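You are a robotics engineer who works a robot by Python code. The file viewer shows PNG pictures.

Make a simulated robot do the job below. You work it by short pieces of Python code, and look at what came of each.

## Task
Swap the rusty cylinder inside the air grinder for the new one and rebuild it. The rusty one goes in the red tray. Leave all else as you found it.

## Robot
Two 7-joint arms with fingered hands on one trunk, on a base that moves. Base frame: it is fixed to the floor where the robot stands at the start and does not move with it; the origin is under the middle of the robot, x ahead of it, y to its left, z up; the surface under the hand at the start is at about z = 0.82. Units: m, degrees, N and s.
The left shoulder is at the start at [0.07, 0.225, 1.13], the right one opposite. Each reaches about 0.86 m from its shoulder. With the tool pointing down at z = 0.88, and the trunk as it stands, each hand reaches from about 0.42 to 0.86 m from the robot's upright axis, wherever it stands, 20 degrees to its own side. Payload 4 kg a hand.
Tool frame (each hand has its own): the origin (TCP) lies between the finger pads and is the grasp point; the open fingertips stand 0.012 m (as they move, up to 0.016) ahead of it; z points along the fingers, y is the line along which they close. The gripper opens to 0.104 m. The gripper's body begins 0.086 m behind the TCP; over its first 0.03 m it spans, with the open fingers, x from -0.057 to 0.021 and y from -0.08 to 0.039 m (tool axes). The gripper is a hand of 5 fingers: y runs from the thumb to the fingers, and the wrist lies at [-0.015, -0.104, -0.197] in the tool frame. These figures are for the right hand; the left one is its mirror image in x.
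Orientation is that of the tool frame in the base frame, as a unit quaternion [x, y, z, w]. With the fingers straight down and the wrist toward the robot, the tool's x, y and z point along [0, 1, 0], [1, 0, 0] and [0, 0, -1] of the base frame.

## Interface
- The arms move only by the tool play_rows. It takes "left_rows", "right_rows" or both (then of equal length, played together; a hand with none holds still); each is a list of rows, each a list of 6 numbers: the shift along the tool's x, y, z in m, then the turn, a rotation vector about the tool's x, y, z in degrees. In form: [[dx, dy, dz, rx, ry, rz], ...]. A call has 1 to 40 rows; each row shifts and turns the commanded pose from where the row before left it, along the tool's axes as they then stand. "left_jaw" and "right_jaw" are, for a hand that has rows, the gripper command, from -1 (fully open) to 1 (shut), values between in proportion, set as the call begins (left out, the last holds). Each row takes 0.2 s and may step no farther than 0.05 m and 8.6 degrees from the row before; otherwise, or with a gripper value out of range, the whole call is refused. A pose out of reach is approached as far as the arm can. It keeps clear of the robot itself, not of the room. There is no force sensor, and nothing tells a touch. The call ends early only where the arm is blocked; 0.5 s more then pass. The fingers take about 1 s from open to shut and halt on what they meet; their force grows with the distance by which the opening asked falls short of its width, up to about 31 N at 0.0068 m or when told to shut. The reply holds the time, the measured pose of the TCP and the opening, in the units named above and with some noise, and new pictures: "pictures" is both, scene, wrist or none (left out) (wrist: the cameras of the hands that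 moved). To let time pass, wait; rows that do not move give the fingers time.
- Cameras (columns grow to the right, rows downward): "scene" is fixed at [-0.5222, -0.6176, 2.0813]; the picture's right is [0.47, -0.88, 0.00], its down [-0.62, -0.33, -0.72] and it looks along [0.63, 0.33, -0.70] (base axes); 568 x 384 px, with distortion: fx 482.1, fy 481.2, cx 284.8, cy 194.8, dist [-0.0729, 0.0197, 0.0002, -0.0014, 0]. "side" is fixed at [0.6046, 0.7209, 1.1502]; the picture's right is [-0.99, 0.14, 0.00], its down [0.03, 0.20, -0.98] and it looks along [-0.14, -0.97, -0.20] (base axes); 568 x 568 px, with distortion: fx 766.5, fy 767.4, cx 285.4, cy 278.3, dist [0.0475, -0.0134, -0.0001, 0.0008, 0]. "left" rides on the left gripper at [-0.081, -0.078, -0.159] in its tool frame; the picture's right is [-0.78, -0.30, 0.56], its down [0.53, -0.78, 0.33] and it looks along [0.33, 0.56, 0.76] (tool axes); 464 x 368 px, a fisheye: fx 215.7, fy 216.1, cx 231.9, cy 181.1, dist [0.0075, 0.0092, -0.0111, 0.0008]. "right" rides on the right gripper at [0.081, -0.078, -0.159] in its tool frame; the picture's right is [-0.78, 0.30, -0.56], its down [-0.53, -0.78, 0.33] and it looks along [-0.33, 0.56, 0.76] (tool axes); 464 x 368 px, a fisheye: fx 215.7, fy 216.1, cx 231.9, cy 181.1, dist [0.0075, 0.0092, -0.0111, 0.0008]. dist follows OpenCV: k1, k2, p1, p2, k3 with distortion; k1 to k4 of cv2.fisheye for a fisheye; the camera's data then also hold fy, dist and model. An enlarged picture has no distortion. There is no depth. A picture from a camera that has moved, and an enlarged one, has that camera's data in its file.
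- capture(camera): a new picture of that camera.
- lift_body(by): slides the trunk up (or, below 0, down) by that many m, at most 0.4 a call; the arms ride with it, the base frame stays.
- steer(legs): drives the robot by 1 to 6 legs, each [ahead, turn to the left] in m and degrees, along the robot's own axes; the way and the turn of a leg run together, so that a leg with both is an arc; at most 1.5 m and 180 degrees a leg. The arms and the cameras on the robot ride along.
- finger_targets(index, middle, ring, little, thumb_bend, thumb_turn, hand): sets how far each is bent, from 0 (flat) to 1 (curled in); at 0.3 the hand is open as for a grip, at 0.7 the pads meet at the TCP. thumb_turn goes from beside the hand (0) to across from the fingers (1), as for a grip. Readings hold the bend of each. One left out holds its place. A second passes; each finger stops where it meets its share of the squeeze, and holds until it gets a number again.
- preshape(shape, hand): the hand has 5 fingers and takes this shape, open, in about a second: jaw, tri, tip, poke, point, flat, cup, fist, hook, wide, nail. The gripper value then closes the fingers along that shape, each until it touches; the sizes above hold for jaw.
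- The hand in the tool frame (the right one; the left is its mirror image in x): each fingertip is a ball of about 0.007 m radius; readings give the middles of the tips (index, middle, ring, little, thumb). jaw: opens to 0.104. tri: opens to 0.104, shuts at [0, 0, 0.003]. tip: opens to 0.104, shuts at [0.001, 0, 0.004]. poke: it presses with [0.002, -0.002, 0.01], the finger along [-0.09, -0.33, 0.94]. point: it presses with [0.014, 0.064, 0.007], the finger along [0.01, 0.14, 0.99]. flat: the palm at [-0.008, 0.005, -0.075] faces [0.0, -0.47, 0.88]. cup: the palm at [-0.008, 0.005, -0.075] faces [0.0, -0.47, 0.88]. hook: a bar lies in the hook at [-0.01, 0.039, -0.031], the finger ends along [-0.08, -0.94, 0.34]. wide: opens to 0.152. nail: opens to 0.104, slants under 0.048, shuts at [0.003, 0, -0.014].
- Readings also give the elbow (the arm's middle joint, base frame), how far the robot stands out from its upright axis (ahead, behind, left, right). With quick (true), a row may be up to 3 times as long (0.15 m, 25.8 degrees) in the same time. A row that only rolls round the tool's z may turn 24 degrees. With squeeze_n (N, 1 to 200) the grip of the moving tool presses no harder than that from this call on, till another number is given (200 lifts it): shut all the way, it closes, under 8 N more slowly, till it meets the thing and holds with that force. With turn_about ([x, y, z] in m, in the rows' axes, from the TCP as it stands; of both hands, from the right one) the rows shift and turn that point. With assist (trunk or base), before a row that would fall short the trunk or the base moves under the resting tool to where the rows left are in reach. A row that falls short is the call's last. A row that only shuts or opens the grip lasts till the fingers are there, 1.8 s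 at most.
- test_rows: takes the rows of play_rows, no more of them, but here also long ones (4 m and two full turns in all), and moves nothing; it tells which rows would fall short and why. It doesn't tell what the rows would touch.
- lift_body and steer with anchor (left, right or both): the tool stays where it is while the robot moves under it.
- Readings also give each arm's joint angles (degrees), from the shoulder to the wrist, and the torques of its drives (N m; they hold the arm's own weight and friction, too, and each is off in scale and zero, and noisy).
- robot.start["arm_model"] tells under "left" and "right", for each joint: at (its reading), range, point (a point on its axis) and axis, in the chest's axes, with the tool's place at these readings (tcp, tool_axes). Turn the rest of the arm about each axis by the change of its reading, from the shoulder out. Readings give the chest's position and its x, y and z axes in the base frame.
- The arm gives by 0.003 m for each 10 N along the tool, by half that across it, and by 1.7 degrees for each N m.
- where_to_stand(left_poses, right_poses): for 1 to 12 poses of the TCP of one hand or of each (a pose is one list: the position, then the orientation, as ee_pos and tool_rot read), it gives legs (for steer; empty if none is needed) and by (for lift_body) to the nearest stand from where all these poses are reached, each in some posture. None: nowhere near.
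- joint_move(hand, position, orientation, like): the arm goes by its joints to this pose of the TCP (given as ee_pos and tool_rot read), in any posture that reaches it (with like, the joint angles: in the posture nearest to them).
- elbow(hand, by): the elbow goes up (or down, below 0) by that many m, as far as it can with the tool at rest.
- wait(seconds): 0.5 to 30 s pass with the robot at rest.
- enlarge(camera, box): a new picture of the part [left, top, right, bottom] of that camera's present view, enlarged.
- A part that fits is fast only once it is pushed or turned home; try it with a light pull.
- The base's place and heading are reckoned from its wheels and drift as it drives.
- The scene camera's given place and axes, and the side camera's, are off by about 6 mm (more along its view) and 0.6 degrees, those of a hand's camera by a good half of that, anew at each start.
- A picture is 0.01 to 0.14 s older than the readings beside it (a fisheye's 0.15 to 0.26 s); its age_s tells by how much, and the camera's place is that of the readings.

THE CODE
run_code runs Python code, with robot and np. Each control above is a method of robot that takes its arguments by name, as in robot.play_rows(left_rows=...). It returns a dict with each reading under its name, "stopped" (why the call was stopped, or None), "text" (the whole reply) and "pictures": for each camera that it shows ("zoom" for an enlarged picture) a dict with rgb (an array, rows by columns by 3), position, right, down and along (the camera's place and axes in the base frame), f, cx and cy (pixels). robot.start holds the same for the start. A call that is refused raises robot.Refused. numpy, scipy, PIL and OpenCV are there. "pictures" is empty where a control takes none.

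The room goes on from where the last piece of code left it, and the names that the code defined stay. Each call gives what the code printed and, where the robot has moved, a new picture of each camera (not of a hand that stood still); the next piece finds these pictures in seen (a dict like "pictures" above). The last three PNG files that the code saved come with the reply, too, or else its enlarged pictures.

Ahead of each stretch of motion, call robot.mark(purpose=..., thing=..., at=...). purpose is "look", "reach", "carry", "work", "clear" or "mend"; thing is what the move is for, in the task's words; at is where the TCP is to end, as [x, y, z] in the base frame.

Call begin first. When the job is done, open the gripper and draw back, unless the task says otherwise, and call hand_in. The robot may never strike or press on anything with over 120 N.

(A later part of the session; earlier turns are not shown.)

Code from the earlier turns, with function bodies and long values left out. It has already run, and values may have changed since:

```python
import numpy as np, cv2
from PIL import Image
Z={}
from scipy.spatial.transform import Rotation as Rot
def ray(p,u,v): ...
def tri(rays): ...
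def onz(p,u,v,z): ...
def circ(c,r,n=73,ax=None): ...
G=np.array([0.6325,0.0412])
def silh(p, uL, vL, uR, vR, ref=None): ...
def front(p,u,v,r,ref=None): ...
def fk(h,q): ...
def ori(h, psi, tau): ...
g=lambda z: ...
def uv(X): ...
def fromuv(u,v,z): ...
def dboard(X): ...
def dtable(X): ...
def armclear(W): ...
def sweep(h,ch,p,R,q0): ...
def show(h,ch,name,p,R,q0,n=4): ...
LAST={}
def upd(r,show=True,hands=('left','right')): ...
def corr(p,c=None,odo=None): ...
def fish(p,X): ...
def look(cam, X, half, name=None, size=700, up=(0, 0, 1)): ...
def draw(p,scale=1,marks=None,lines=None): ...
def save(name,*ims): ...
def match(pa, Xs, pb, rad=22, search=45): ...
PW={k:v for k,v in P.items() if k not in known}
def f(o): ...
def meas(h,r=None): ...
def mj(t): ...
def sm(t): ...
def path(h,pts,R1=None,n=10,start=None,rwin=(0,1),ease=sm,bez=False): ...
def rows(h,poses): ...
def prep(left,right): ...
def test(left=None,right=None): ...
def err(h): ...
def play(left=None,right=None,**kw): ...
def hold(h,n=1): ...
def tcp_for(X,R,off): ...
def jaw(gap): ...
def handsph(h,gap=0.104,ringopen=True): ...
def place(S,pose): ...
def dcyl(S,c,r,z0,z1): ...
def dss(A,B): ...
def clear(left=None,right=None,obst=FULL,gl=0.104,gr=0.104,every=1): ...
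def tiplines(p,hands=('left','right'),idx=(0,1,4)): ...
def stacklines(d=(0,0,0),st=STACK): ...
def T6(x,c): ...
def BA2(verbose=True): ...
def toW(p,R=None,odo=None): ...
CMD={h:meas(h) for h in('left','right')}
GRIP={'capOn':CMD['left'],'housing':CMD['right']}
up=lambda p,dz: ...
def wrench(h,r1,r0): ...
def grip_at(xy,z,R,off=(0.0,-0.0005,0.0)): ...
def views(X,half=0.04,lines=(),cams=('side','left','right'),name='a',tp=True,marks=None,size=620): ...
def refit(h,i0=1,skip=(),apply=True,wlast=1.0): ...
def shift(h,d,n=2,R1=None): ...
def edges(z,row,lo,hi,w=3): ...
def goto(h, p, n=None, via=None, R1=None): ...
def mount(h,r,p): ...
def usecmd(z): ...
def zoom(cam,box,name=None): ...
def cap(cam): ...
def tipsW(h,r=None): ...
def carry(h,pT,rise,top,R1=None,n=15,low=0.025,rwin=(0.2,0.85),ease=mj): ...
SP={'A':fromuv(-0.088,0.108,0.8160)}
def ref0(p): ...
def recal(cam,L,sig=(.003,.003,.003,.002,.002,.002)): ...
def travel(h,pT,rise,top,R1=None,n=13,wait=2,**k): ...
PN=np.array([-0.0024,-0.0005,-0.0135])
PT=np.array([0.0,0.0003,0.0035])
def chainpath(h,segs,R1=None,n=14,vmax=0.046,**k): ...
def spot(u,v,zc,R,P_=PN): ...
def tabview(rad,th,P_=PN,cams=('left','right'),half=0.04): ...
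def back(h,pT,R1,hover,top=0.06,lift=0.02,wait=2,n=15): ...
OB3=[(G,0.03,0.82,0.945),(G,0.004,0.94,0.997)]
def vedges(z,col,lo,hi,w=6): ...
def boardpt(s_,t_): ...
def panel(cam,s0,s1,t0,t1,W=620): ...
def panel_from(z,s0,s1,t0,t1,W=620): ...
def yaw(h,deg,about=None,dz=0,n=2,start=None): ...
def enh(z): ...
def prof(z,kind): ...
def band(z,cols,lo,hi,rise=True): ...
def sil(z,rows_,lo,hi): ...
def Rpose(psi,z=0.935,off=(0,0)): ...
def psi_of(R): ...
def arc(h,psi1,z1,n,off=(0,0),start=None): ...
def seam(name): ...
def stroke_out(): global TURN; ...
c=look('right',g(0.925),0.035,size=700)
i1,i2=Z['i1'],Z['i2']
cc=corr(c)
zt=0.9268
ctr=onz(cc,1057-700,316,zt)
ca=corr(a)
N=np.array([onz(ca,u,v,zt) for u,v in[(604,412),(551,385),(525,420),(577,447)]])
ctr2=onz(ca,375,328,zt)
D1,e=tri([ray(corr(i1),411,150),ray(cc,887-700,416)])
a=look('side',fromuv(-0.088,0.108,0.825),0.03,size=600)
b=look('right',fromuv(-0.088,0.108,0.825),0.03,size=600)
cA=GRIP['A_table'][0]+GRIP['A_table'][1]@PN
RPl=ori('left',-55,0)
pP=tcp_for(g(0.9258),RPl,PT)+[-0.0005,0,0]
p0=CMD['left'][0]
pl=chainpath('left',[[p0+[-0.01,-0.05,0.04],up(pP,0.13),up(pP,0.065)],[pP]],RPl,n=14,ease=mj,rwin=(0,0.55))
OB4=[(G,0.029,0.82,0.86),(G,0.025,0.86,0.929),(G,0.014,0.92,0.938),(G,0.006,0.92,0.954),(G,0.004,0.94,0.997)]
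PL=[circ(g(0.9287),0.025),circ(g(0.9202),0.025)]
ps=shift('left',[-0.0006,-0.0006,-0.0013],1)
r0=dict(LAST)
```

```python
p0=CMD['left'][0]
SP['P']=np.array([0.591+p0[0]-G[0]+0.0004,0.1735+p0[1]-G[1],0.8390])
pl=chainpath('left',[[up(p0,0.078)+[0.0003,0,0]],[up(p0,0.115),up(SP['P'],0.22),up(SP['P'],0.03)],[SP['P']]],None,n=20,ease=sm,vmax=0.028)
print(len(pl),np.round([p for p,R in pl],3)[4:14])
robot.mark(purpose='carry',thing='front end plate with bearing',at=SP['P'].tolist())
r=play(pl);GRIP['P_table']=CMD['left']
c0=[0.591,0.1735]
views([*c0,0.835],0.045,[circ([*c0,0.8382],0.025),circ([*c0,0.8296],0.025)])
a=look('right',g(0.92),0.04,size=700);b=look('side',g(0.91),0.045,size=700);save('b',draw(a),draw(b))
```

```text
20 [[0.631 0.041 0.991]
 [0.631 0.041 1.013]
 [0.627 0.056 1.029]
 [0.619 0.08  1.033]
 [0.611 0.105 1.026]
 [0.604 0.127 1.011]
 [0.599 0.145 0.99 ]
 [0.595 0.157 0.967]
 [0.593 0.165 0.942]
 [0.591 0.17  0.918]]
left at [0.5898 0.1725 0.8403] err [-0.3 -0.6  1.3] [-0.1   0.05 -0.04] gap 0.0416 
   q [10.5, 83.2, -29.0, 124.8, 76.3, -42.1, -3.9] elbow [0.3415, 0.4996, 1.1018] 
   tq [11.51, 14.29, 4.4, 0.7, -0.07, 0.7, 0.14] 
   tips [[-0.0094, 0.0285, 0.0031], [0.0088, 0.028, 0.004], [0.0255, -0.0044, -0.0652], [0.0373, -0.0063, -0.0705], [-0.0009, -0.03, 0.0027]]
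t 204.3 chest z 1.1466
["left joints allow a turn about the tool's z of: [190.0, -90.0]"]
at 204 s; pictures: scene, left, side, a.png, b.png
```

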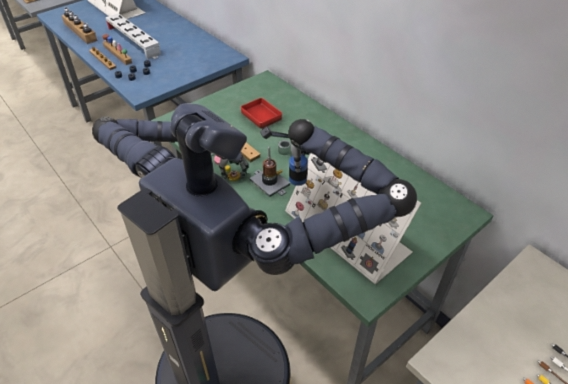

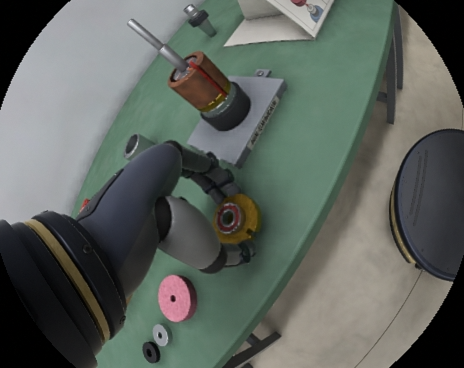

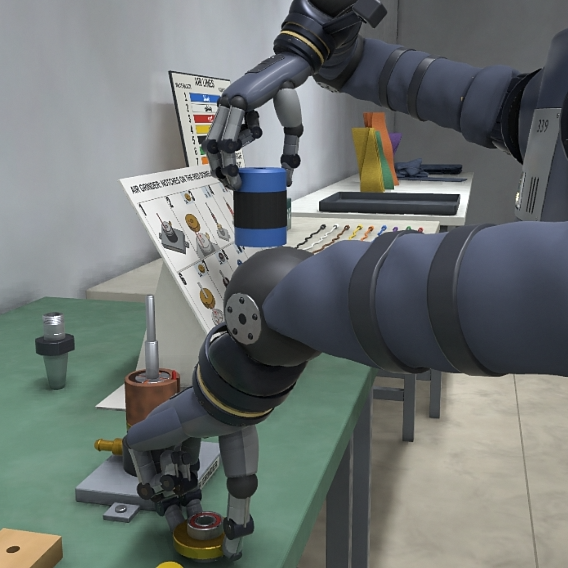

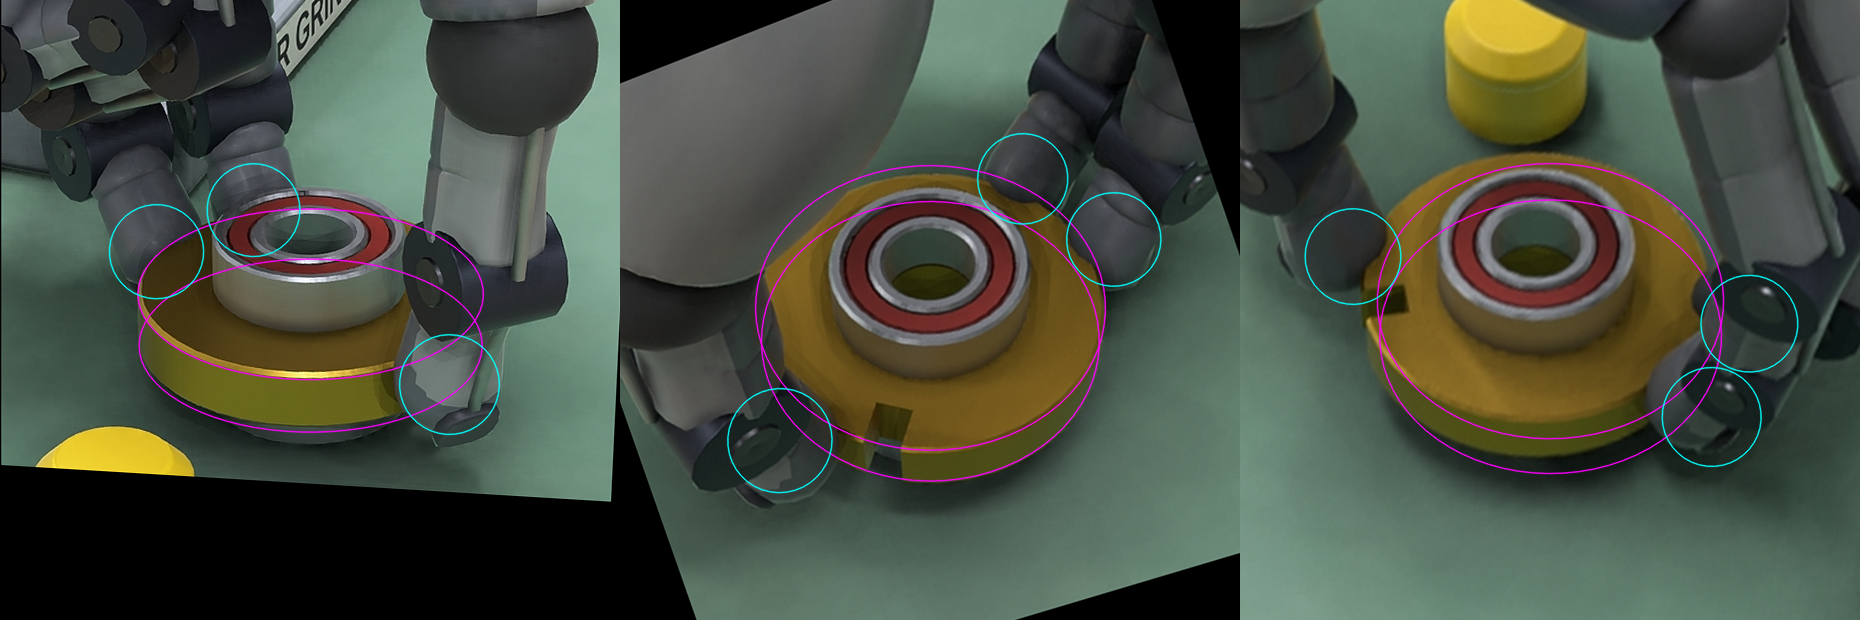

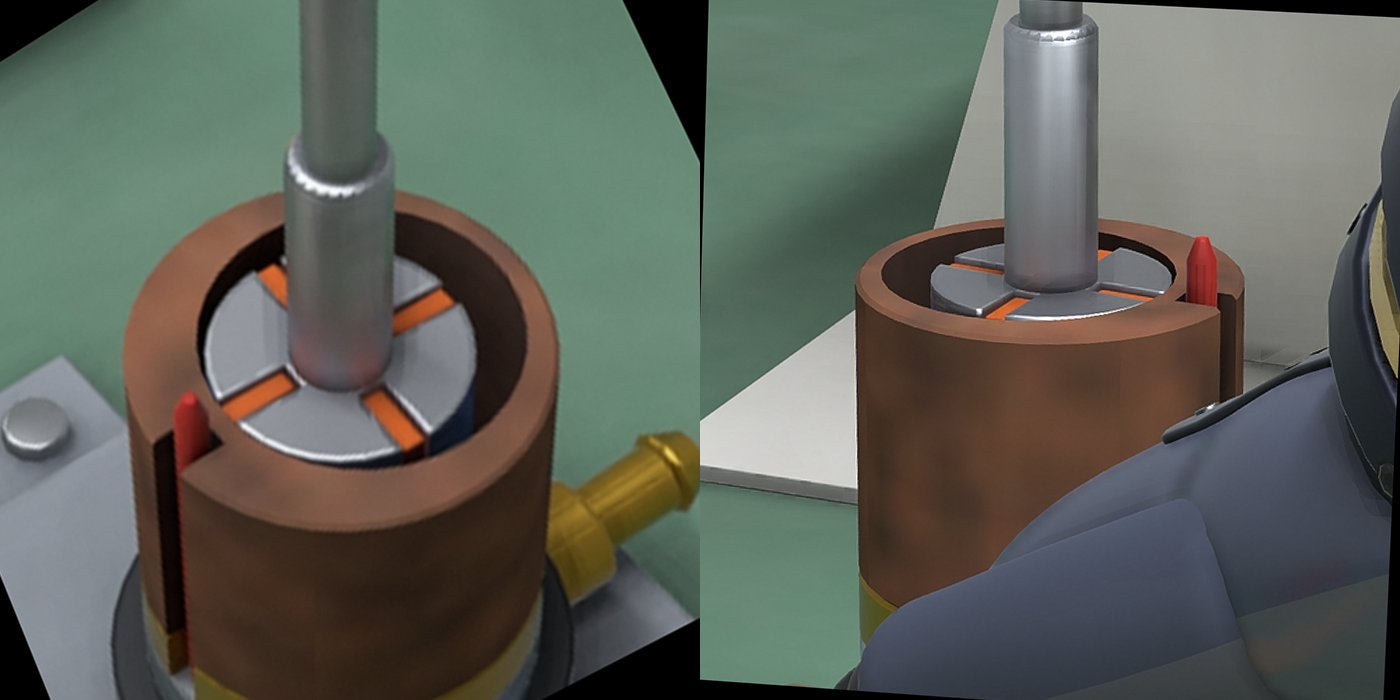

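```python
TC=np.array([0.985,0.28,0.84])
a=look('right',TC,0.11,size=700);b=look('scene',TC,0.11,size=700)
def rect(u0,u1,v0,v1,z): return np.array([fromuv(u,v,z) for u,v in((u0,v0),(u1,v0),(u1,v1),(u0,v1),(u0,v0))])
L=[rect(0.178,0.298,0.275,0.435,0.857),rect(0.178,0.298,0.275,0.435,0.8208)]
save('a',draw(a,lines=L),draw(b,lines=L))
ch=(np.array(LAST['chest position']),np.array(LAST['chest axes']).T);q=LAST['left_joint angles']
for nm,X,R in[('rusty',g(0.908),ori('left',5,27)),('up',g(1.04),ori('left',5,27)),('tray30',fromuv(0.228,0.335,0.853),ori('left',30,27)),('tray45',fromuv(0.228,0.335,0.853),ori('left',45,27)),('new',[0.822,0.078,0.85],ori('left',-60,24)),('new-50',[0.822,0.078,0.85],ori('left',-52,24)),('hi',g(1.04),ori('left',39,24)),('place',g(0.909),ori('left',39,24)),('place47',g(0.909),ori('left',47,24))]:
    show('left',ch,nm,tcp_for(X,R,PT),R,[55,45,-35,122,62,-92,40])
```

```text
rusty: wrist [0.52 0.14 1.08] best q [14, -5, 6, 133, 8, -104, 26] | [ez 1.24 m5/j3 c20] [ez 1.03 m11/j4 c19] [ez 0.83 m11/j4 c9] [ez 0.85 m6/j2 c9] [ez 0.86 m1/j2 c9]
up: wrist [0.52 0.14 1.21] best q [48, 43, -24, 134, 51, -104, 80] | [ez 1.32 m3/j3 c27] [ez 1.17 m10/j4 c27] [ez 1.00 m10/j4 c15] [ez 0.98 m7/j6 c13] [ez 0.96 m3/j6 c11]
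tray30: wrist [0.83 0.3  1.03] best q [81, 45, -98, 44, 82, -32, 60] | [ez 1.16 m2/j3 c15] [ez 1.14 m19/j3 c15] [ez 1.10 m42/j4 c15] [ez 0.99 m38/j2 c11] [ez 1.16 m5/j3 c15]
tray45: wrist [0.82 0.27 1.03] best q [81, 44, -99, 49, 59, -41, 93] | [ez 1.17 m2/j3 c15] [ez 1.14 m25/j3 c15] [ez 1.11 m47/j4 c15] [ez 0.98 m33/j2 c10] [ez 1.18 m3/j3 c15]
new: wrist [0.85 0.22 1.03] best q [77, 33, -83, 35, 128, -71, -48] | [ez 1.12 m4/j5 c15] [ez 1.11 m17/j5 c15] [ez 1.08 m33/j4 c15] [ez 1.02 m15/j6 c14] [ez 1.14 m6/j3 c15]
new-50: wrist [0.83 0.22 1.03] best q [72, 38, -75, 47, 118, -65, -35] | [ez 1.17 m3/j3 c15] [ez 1.00 m14/j6 c12] [ez 1.07 m45/j4 c15] [ez 1.11 m22/j5 c15] [ez 1.14 m3/j5 c15]
hi: wrist [0.49 0.05 1.22] best q [109, 48, -94, 133, 64, -101, 141] | [ez 1.42 m0/j3 c22] [ez 1.33 m11/j4 c22] [ez 1.22 m11/j4 c22] [ez 1.18 m6/j6 c22] [ez 1.16 m2/j6 c22]
place: wrist [0.49 0.05 1.09] best q [74, 48, -86, 133, 35, -104, 140] | [ez 0.98 m1/j6 c13] [ez 1.02 m4/j6 c16] [ez 1.08 m11/j4 c17] [ez 1.20 m11/j4 c17] [ez 1.29 m1/j7 c17]
place47 unreachable
at 204 s; pictures: a.png
```

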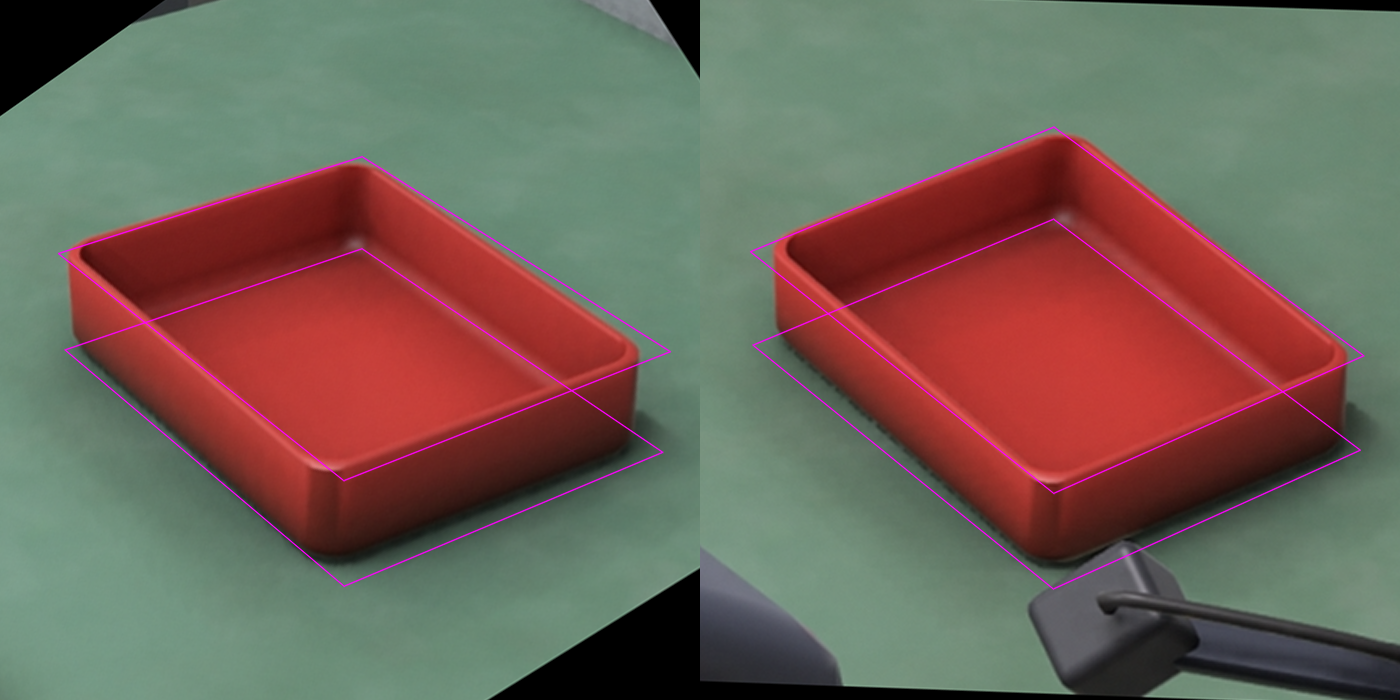

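```python
robot.mark(purpose='carry',thing='front end plate with bearing',at=up(SP['P'],-0.001).tolist())
r=play(shift('left',[0,0,-0.0013],1));GRIP['P_table']=CMD['left']
RCy=ori('left',5,27);pCy=tcp_for(g(0.9095),RCy,PT)+[-0.0005,-0.0003,0]
p0=CMD['left'][0]
pl=hold('left',2)+chainpath('left',[[up(p0,0.025)],[up(p0,0.20),up(pCy,0.15)+[0,0.02,0],up(pCy,0.075)],[pCy]],RCy,n=18,ease=mj,rwin=(0.15,0.65))
OB5=[(G,0.029,0.82,0.86),(G,0.025,0.86,0.920),(G,0.006,0.92,0.954),(G,0.004,0.94,0.997)]
clear(pl,None,obst=OB5,gl=0.064,gr=0.06,every=2);test(pl)
```

```text
left at [0.5897 0.1729 0.84  ] err [-0.4 -0.2  2.3] [-0.18 -0.09 -0.04] gap 0.0415 
   q [10.4, 83.3, -29.1, 124.7, 76.4, -41.8, -4.0] elbow [0.3418, 0.4993, 1.1017] 
   tq [9.46, 14.31, 3.73, 0.14, -0.11, 0.5, 0.11] 
   tips [[-0.0094, 0.0285, 0.0031], [0.0088, 0.028, 0.004], [0.0255, -0.0044, -0.0652], [0.0373, -0.0063, -0.0705], [-0.0009, -0.03, 0.0027]]
t 204.8 chest z 1.1466
["left joints allow a turn about the tool's z of: [190.0, -90.0]"]
 0 hands  291 | L [0.59  0.173 0.838] board  212 table    6 obst   50
 2 hands  291 | L [0.59  0.173 0.838] board  212 table    6 obst   50
 4 hands  288 | L [0.59  0.173 0.844] board  212 table   12 obst   50
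 6 hands  281 | L [0.59  0.173 0.862] board  215 table   30 obst   52
 8 hands  269 | L [0.591 0.172 0.894] board  225 table   63 obst   59
10 hands  242 | L [0.593 0.164 0.939] board  236 table  107 obst   69
12 hands  203 | L [0.601 0.144 0.989] board  231 table  156 obst   76
14 hands  165 | L [0.615 0.102 1.025] board  204 table  188 obst   53
16 hands  125 | L [0.63  0.055 1.012] board  156 table  172 obst   30
18 hands  107 | L [0.632 0.042 0.969] board  135 table  129 obst   26
20 hands  106 | L [0.632 0.042 0.937] board  130 table   96 obst    9
22 hands  108 | L [0.632 0.042 0.919] board  128 table   78 obst    7
24 hands  110 | L [0.632 0.042 0.913] board  128 table   73 obst    6
25 hands  110 | L [0.632 0.042 0.913] board  128 table   72 obst    6
left_rows 26 max step 0.0288 8.14
every row is in reach
left fingertips at the last pose, as now bent (base frame): [[0.662, 0.039, 0.913], [0.66, 0.055, 0.905], [0.625, 0.099, 0.96], [0.621, 0.111, 0.959], [0.603, 0.042, 0.911]]
at 205 s; pictures: scene, side
```

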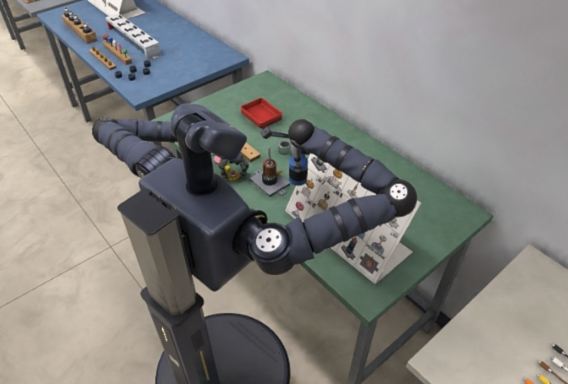

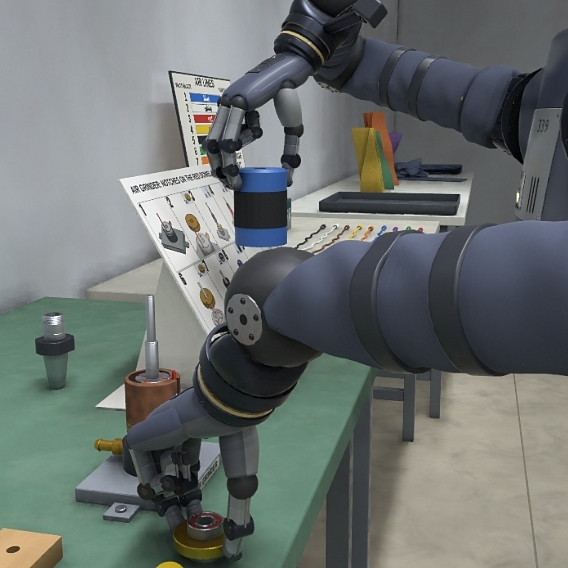

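```python
robot.mark(purpose='reach',thing='rusty cylinder',at=pCy.tolist())
r=play(pl,left_jaw=jaw(0.064))
CY=[circ(g(0.9202),0.025),circ(g(0.8805),0.025)]
views(g(0.925),0.06,CY)
a=look('side',[0.591,0.1735,0.835],0.04,size=600);b=look('right',[0.591,0.1735,0.835],0.04,size=600);save('b',*[draw(p,lines=[circ([0.591,0.1735,0.8382],0.025)]) for p in(a,b)])
```

```text
left at [0.6305 0.0426 0.9133] err [-1.1  0.2  0.7] [-0.15 -0.04 -0.15] gap 0.064 
   q [30.6, 54.3, -35.7, 133.4, 35.8, -78.2, 84.6] elbow [0.4171, 0.4162, 0.9797] 
   tq [15.04, 6.44, 3.84, 2.41, -0.89, 0.63, 0.19] 
   tips [[-0.0092, 0.0396, 0.004], [0.0087, 0.0385, 0.004], [0.0254, -0.0071, -0.0556], [0.0359, -0.0082, -0.0621], [0.0004, -0.0401, 0.0029]]
t 210.9 chest z 1.1467
["left joints allow a turn about the tool's z of: [50.0, -90.0]"]
at 211 s; pictures: scene, left, side, a.png, b.png
```

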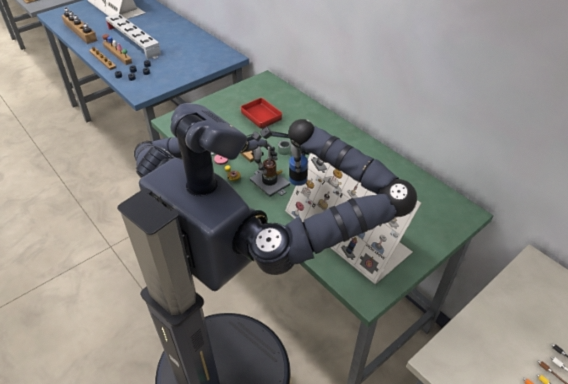

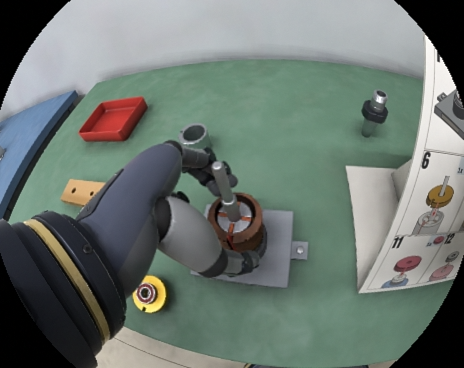

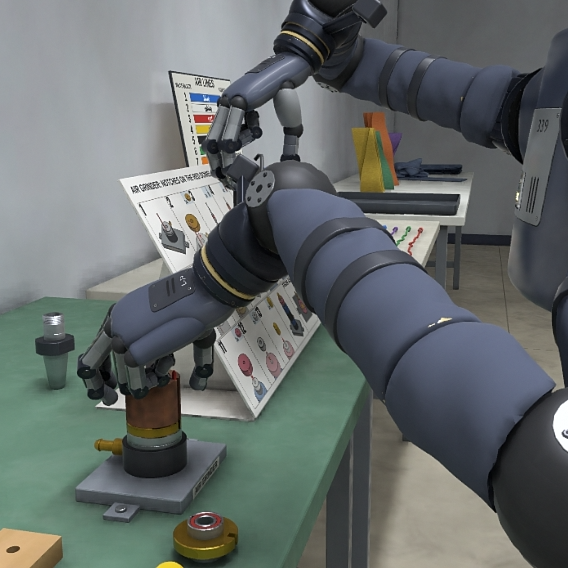

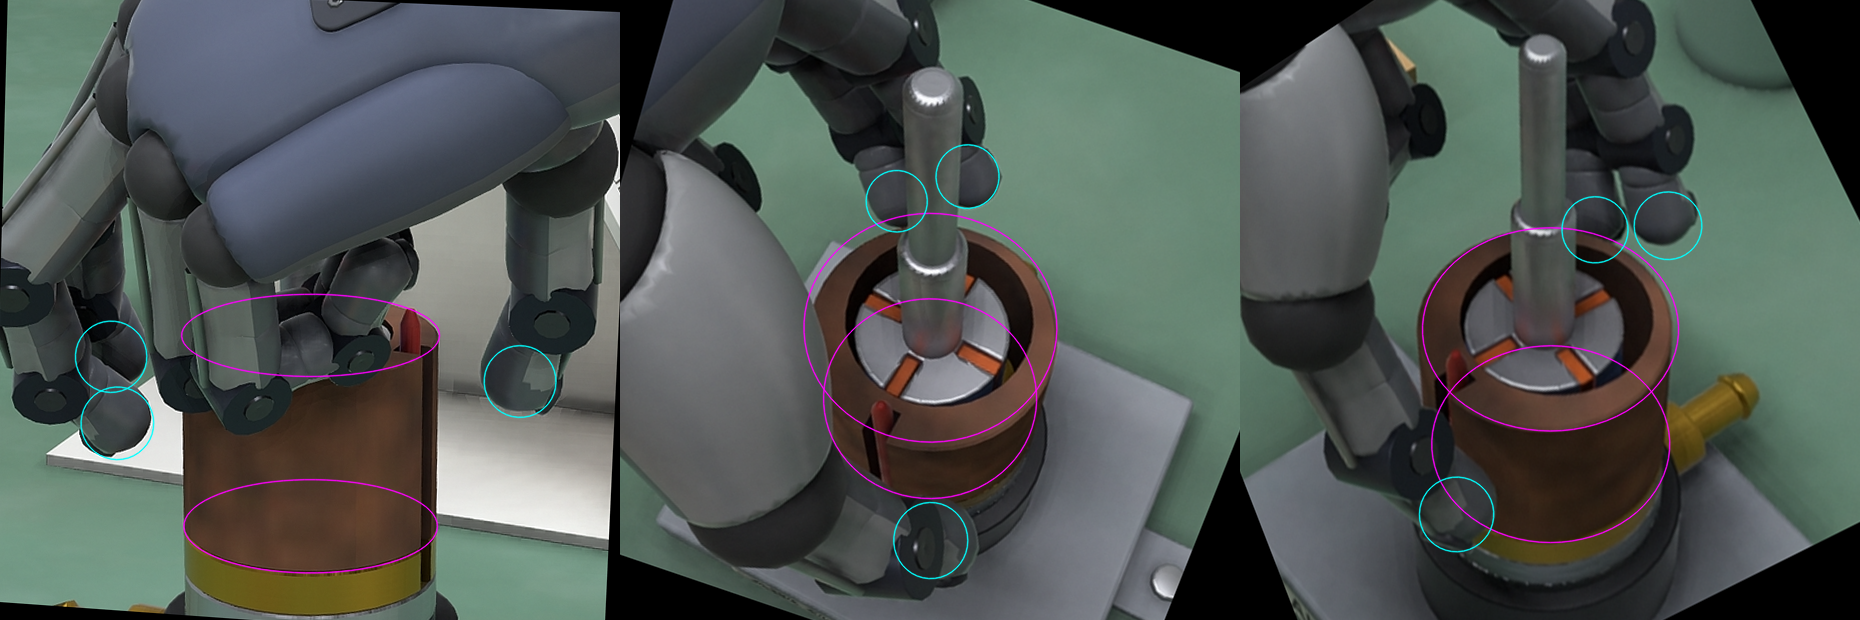

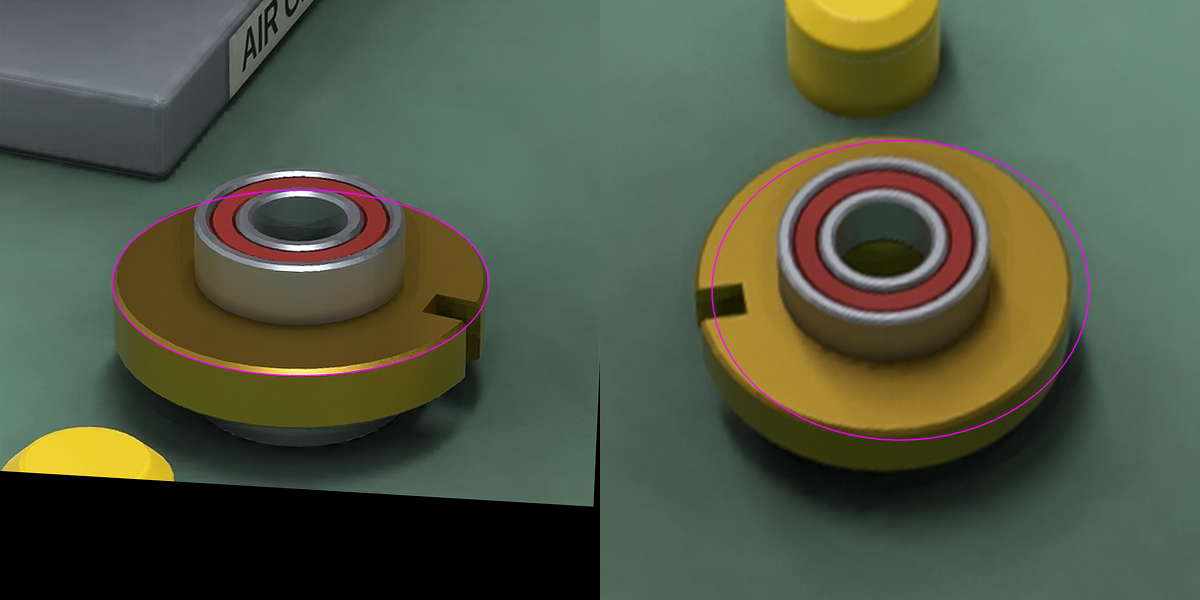

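```python
import inspect
np.set_printoptions(suppress=True,precision=4,linewidth=200)
for k,v in GRIP.items():
    try: print(k,v[0],np.round(Rot.from_matrix(v[1]).as_euler('zyx',degrees=True),1))
    except Exception as e: print(k,v)
print('OB3',OB3);print('OB4',OB4);print('OB5',OB5)
print(SP);print(PW.keys())
print(LAST)
print(pCy,PT,PN)
```

```text
capOn [0.6322 0.0411 0.9978] [-22.   0. 180.]
housing [0.6313 0.0389 0.9139] [ -70.1   20.1 -136.6]
capTable [0.6189 0.2196 0.8345] [-22.   0. 180.]
A_on [0.6343 0.0429 0.9694] [ -49.8    0.  -179.7]
A_table [0.5918 0.1744 0.8148] [ -49.8    0.  -179.7]
W_on [0.6317 0.0419 0.9733] [-50.   0. 180.]
W_table [0.6527 0.276  0.8318] [-50.   0. 180.]
B_on [0.6329 0.0409 0.9462] [-50.4  -6.4 172.3]
B_table [0.6712 0.3332 0.8138] [-62.4  -4.7 171.2]
R_on [0.6323 0.0396 0.9374] [-50.4  -6.4 172.3]
park [ 0.5149 -0.1338  1.0852] [-109.9    0.1  179.8]
R_table [0.6874 0.373  0.8143] [-62.4  -4.7 171.2]
H_on [0.6312 0.0411 0.935 ] [-109.9    0.1  179.8]
H_free [0.6323 0.041  0.9412] [-144.     0.2  179.9]
park2 [ 0.5149 -0.1338  1.0852] [-109.9    0.1  179.8]
P_on [0.6312 0.0408 0.928 ] [-35.   0. 180.]
P_table [0.5901 0.1731 0.8377] [-35.   0. 180.]
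OB3 [(array([0.6325, 0.0412]), 0.03, 0.82, 0.945), (array([0.6325, 0.0412]), 0.004, 0.94, 0.997)]
OB4 [(array([0.6325, 0.0412]), 0.029, 0.82, 0.86), (array([0.6325, 0.0412]), 0.025, 0.86, 0.929), (array([0.6325, 0.0412]), 0.014, 0.92, 0.938), (array([0.6325, 0.0412]), 0.006, 0.92, 0.954), (array([0.6325, 0.0412]), 0.004, 0.94, 0.997)]
OB5 [(array([0.6325, 0.0412]), 0.029, 0.82, 0.86), (array([0.6325, 0.0412]), 0.025, 0.86, 0.92), (array([0.6325, 0.0412]), 0.006, 0.92, 0.954), (array([0.6325, 0.0412]), 0.004, 0.94, 0.997)]
{'A': array([0.5918, 0.1744, 0.816 ]), 'W': array([0.6527, 0.276 , 0.8318]), 'B': array([0.6712, 0.3332, 0.8138]), 'R': array([0.6874, 0.373 , 0.8143]), 'P': array([0.5901, 0.1731, 0.839 ])}
dict_keys(['BL', 'BR', 'FL', 'FR', 'bBL', 'cap', 'foot', 'h1', 'h2', 'h4', 'h5', 'rk1', 'rk1b', 'rk2', 'scL', 'scR', 'new'])
{'stopped': None, 'time_s': 210.9, 'left_ee_pos': [0.6319, 0.0464, 0.9129], 'left_tool_rot': [0.656, 0.717, -0.159, 0.172], 'left_finger_gap': 0.064, 'left_shape': 'tri', 'left_bend': [0.45, 0.45, 0.95, 0.96, 0.45, 0.99], 'left_fingertips': [[-0.0092, 0.0396, 0.004], [0.0087, 0.0385, 0.004], [0.0254, -0.0071, -0.0556], [0.0359, -0.0082, -0.0621], [0.0004, -0.0401, 0.0029]], 'left_joint angles': [30.6, 54.3, -35.7, 133.4, 35.8, -78.2, 84.6], 'left_joint torques': [15.04, 6.44, 3.84, 2.41, -0.89, 0.63, 0.19], 'left_elbow': [0.4171, 0.4162, 0.9797], 'right_ee_pos': [0.5175, -0.1309, 1.0835], 'right_tool_rot': [0.573, 0.819, -0.003, 0.0], 'right_finger_gap': 0.0457, 'right_shape': 'tri', 'right_bend': [0.5, 0.51, 1.0, 1.0, 0.55, 1.0], 'right_fingertips': [[0.0079, 0.0319, 0.0042], [-0.0084, 0.0316, 0.0042], [-0.0246, -0.0039, -0.0657], [-0.0359, -0.0067, -0.0709], [-0.0004, -0.0321, 0.0029]], 'right_joint angles': [107.7, 34.6, -80.0, 125.9, -98.3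, 79.1, -118.5], 'right_joint torques': [12.56, -1.6, 7.71, -3.37, -0.74, -0.41, 0.0], 'right_elbow': [0.3565, -0.4786, 1.2371], 'trunk travel left (down, up)': [-0.642, 0.298], 'robot x, y, heading': [0.1197, -0.0133, -13.6], 'stands out': [0.545, 0.27, 0.563, 0.464], 'chest position': [0.1209, -0.0142, 1.1467], 'chest axes': [[0.9721, -0.2346, -0.0003], [0.2346, 0.9721, -0.0001], [0.0003, 0.0, 1.0]], "left joints allow a turn about the tool's z of": [50.0, -90.0], "right joints allow a turn about the tool's z of": [340.0, -40.0]}
[0.6316 0.0425 0.9126] [0.     0.0003 0.0035] [-0.0024 -0.0005 -0.0135]
at 211 s; pictures: none, as the robot has not moved
```

```python
p=robot.capture(camera='scene')['pictures']['scene'];Image.fromarray(p['rgb']).resize((1136,768)).save('s.png')
views(g(0.905),0.06,[circ(g(0.9202),0.025),circ(g(0.8805),0.025)],name='a')
p=robot.capture(camera='side')['pictures']['side'];p2=robot.capture(camera='left')['pictures']['left'];p3=robot.capture(camera='right')['pictures']['right']
im=np.zeros((736,568+464,3),np.uint8);im[:568,:568]=p['rgb'];im[:368,568:]=p2['rgb'];im[368:,568:]=p3['rgb'];Image.fromarray(im).save('b.png')
```

```text
at 211 s; pictures: s.png, a.png, b.png
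```

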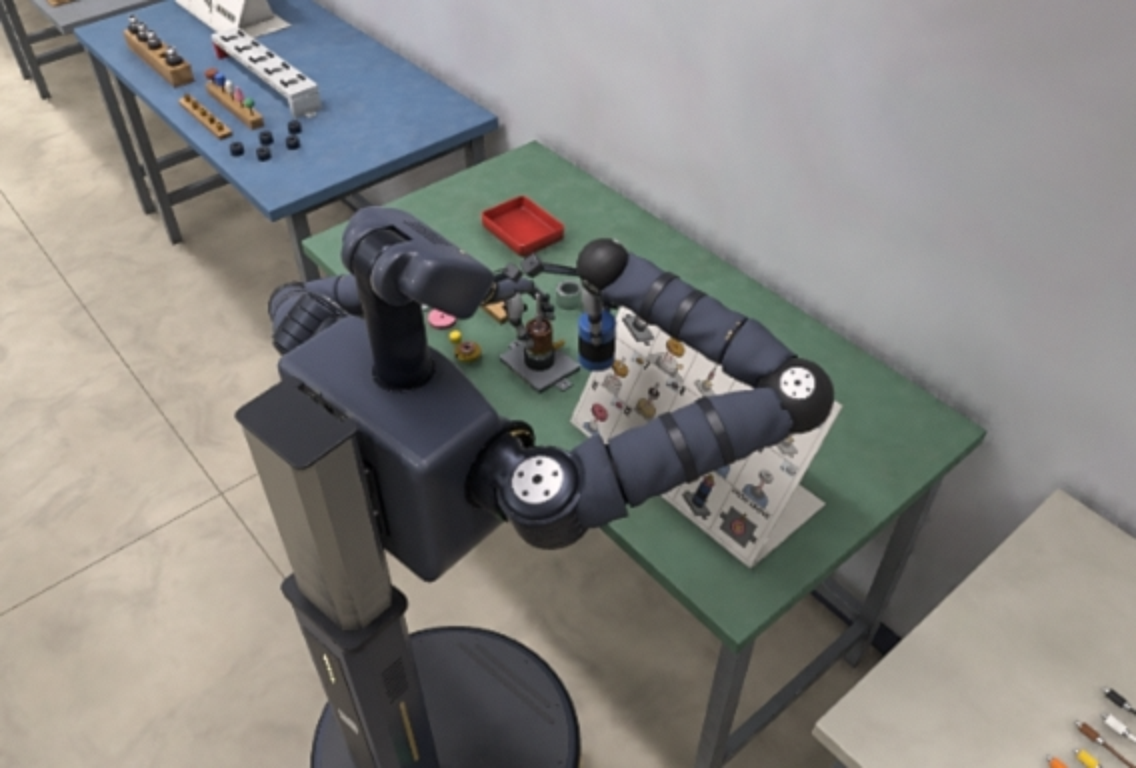

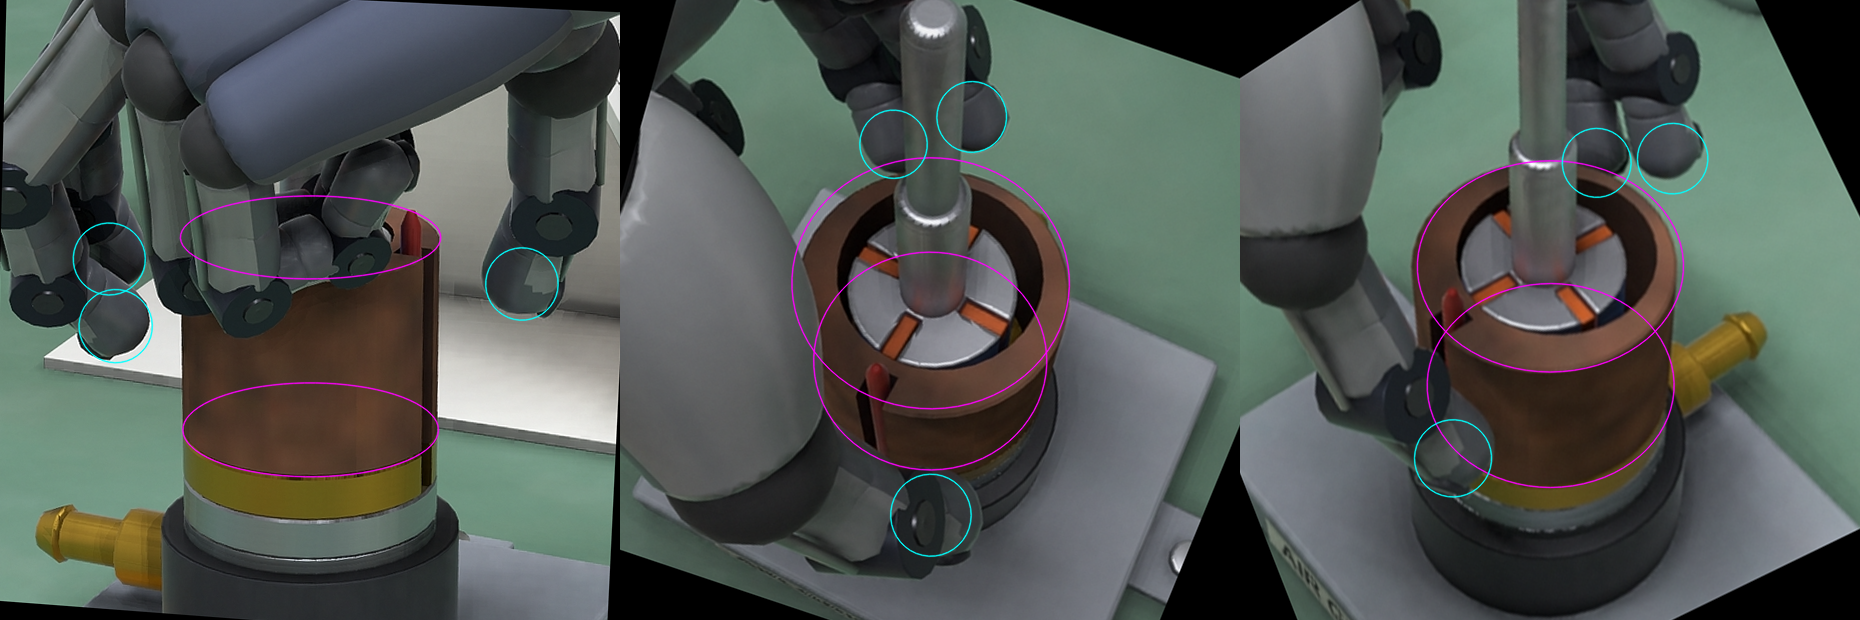

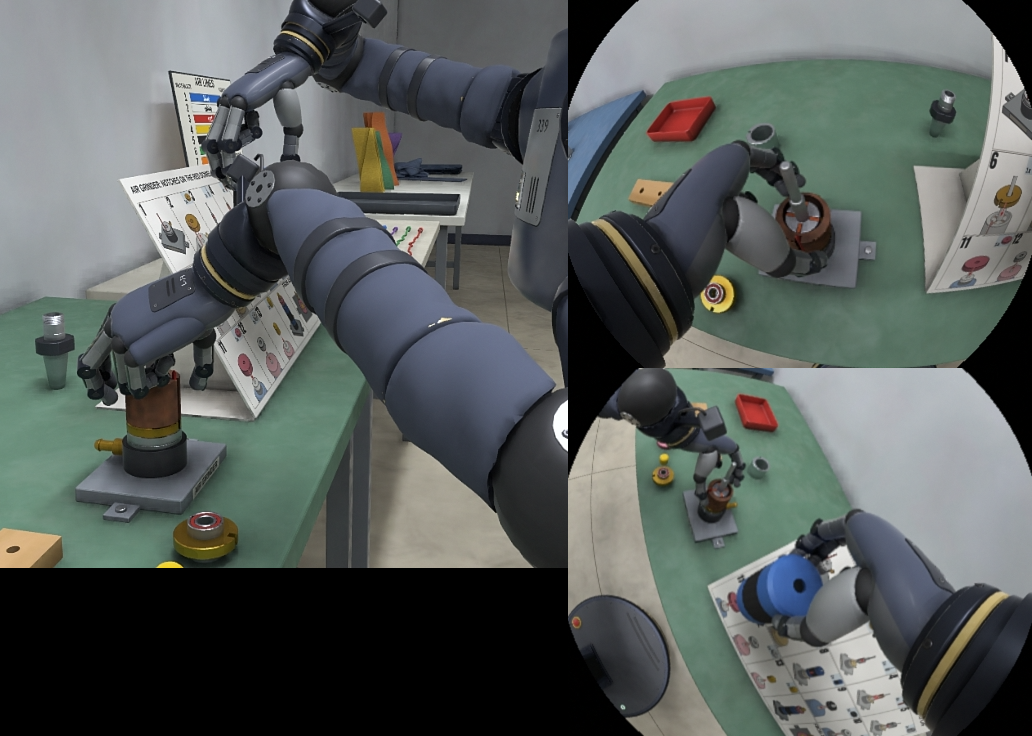

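```python
robot.mark(purpose='reach',thing='rusty cylinder',at=[float(x) for x in CMD['left'][0]])
r0=dict(LAST)
play(left=hold('left',1),left_jaw=1,squeeze_n=16)
GRIP['C_on']=CMD['left']
views(g(0.905),0.05,[circ(g(0.9202),0.025),circ(g(0.8805),0.025)],name='a')
print(wrench('left',LAST,r0))
```

```text
left at [0.6307 0.0425 0.9136] err [-0.9  0.1  1. ] [-0.14 -0.2  -0.11] gap 0.0407 
   q [30.6, 54.3, -35.7, 133.4, 35.8, -78.3, 84.6] elbow [0.4171, 0.4162, 0.9797] 
   tq [15.23, 7.38, 3.63, 2.42, -0.56, 0.6, 0.16] 
   tips [[-0.0088, 0.0276, 0.0044], [0.0087, 0.0284, 0.0044], [0.0244, -0.0068, -0.0613], [0.0361, -0.0072, -0.066], [-0.0001, -0.0301, 0.0032]]
t 212.6 chest z 1.1468
["left joints allow a turn about the tool's z of: [50.0, -90.0]"]
(array([-0.6,  3.6,  0.2]), array([-0.58,  0.21, -0.52]))
at 213 s; pictures: scene, left, side, a.png
```

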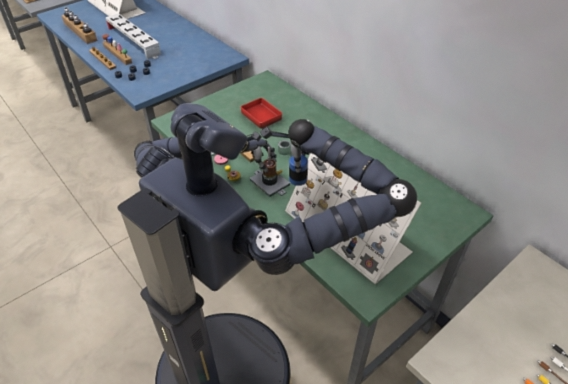

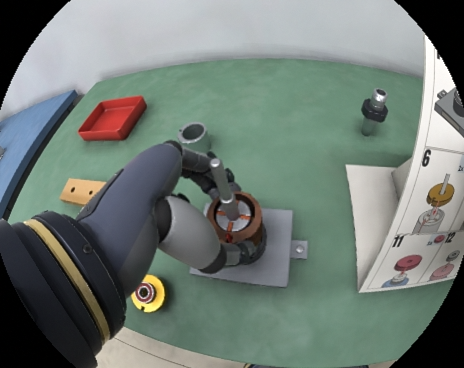

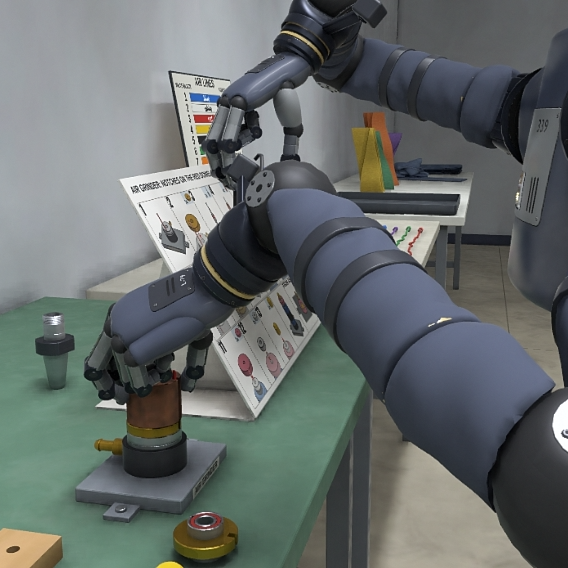

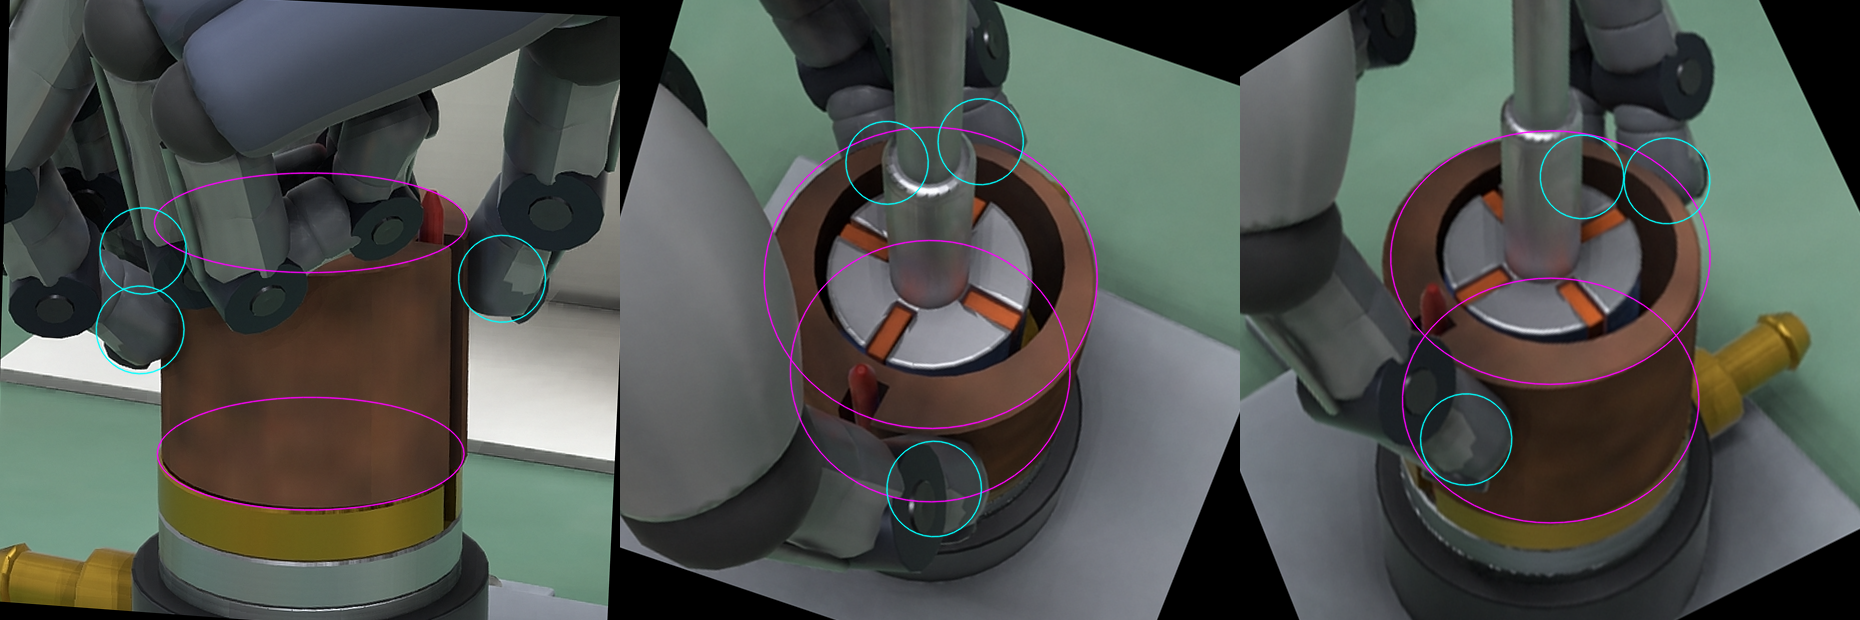

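```python
robot.mark(purpose='carry',thing='rusty cylinder',at=[float(x) for x in up(CMD['left'][0],0.012)])
r0=dict(LAST)
play(left=shift('left',[0.0003,0,0.012],4))
views(g(0.905),0.05,[circ(g(0.9322),0.025),circ(g(0.8925),0.025),(circ(g(0.9195),0.0153),(0,255,0))],name='a')
print(wrench('left',LAST,r0))
```

```text
left at [0.6324 0.0431 0.9252] err [0.6 0.7 0.6] [-0.15 -0.04 -0.15] gap 0.0399 
   q [32.4, 54.1, -35.0, 133.7, 37.7, -80.0, 84.3] elbow [0.4204, 0.414, 0.986] 
   tq [17.14, 6.11, 4.52, 2.4, -0.95, 0.79, 0.18] 
   tips [[-0.0087, 0.0274, 0.0045], [0.0087, 0.0284, 0.0044], [0.0256, -0.0032, -0.066], [0.0371, -0.0059, -0.0714], [-0.0001, -0.0301, 0.0032]]
t 213.8 chest z 1.1467
["left joints allow a turn about the tool's z of: [50.0, -90.0]"]
(array([ 3.8, -7.5,  4.6]), array([1.61, 0.74, 0.62]))
at 214 s; pictures: scene, left, side, a.png
```

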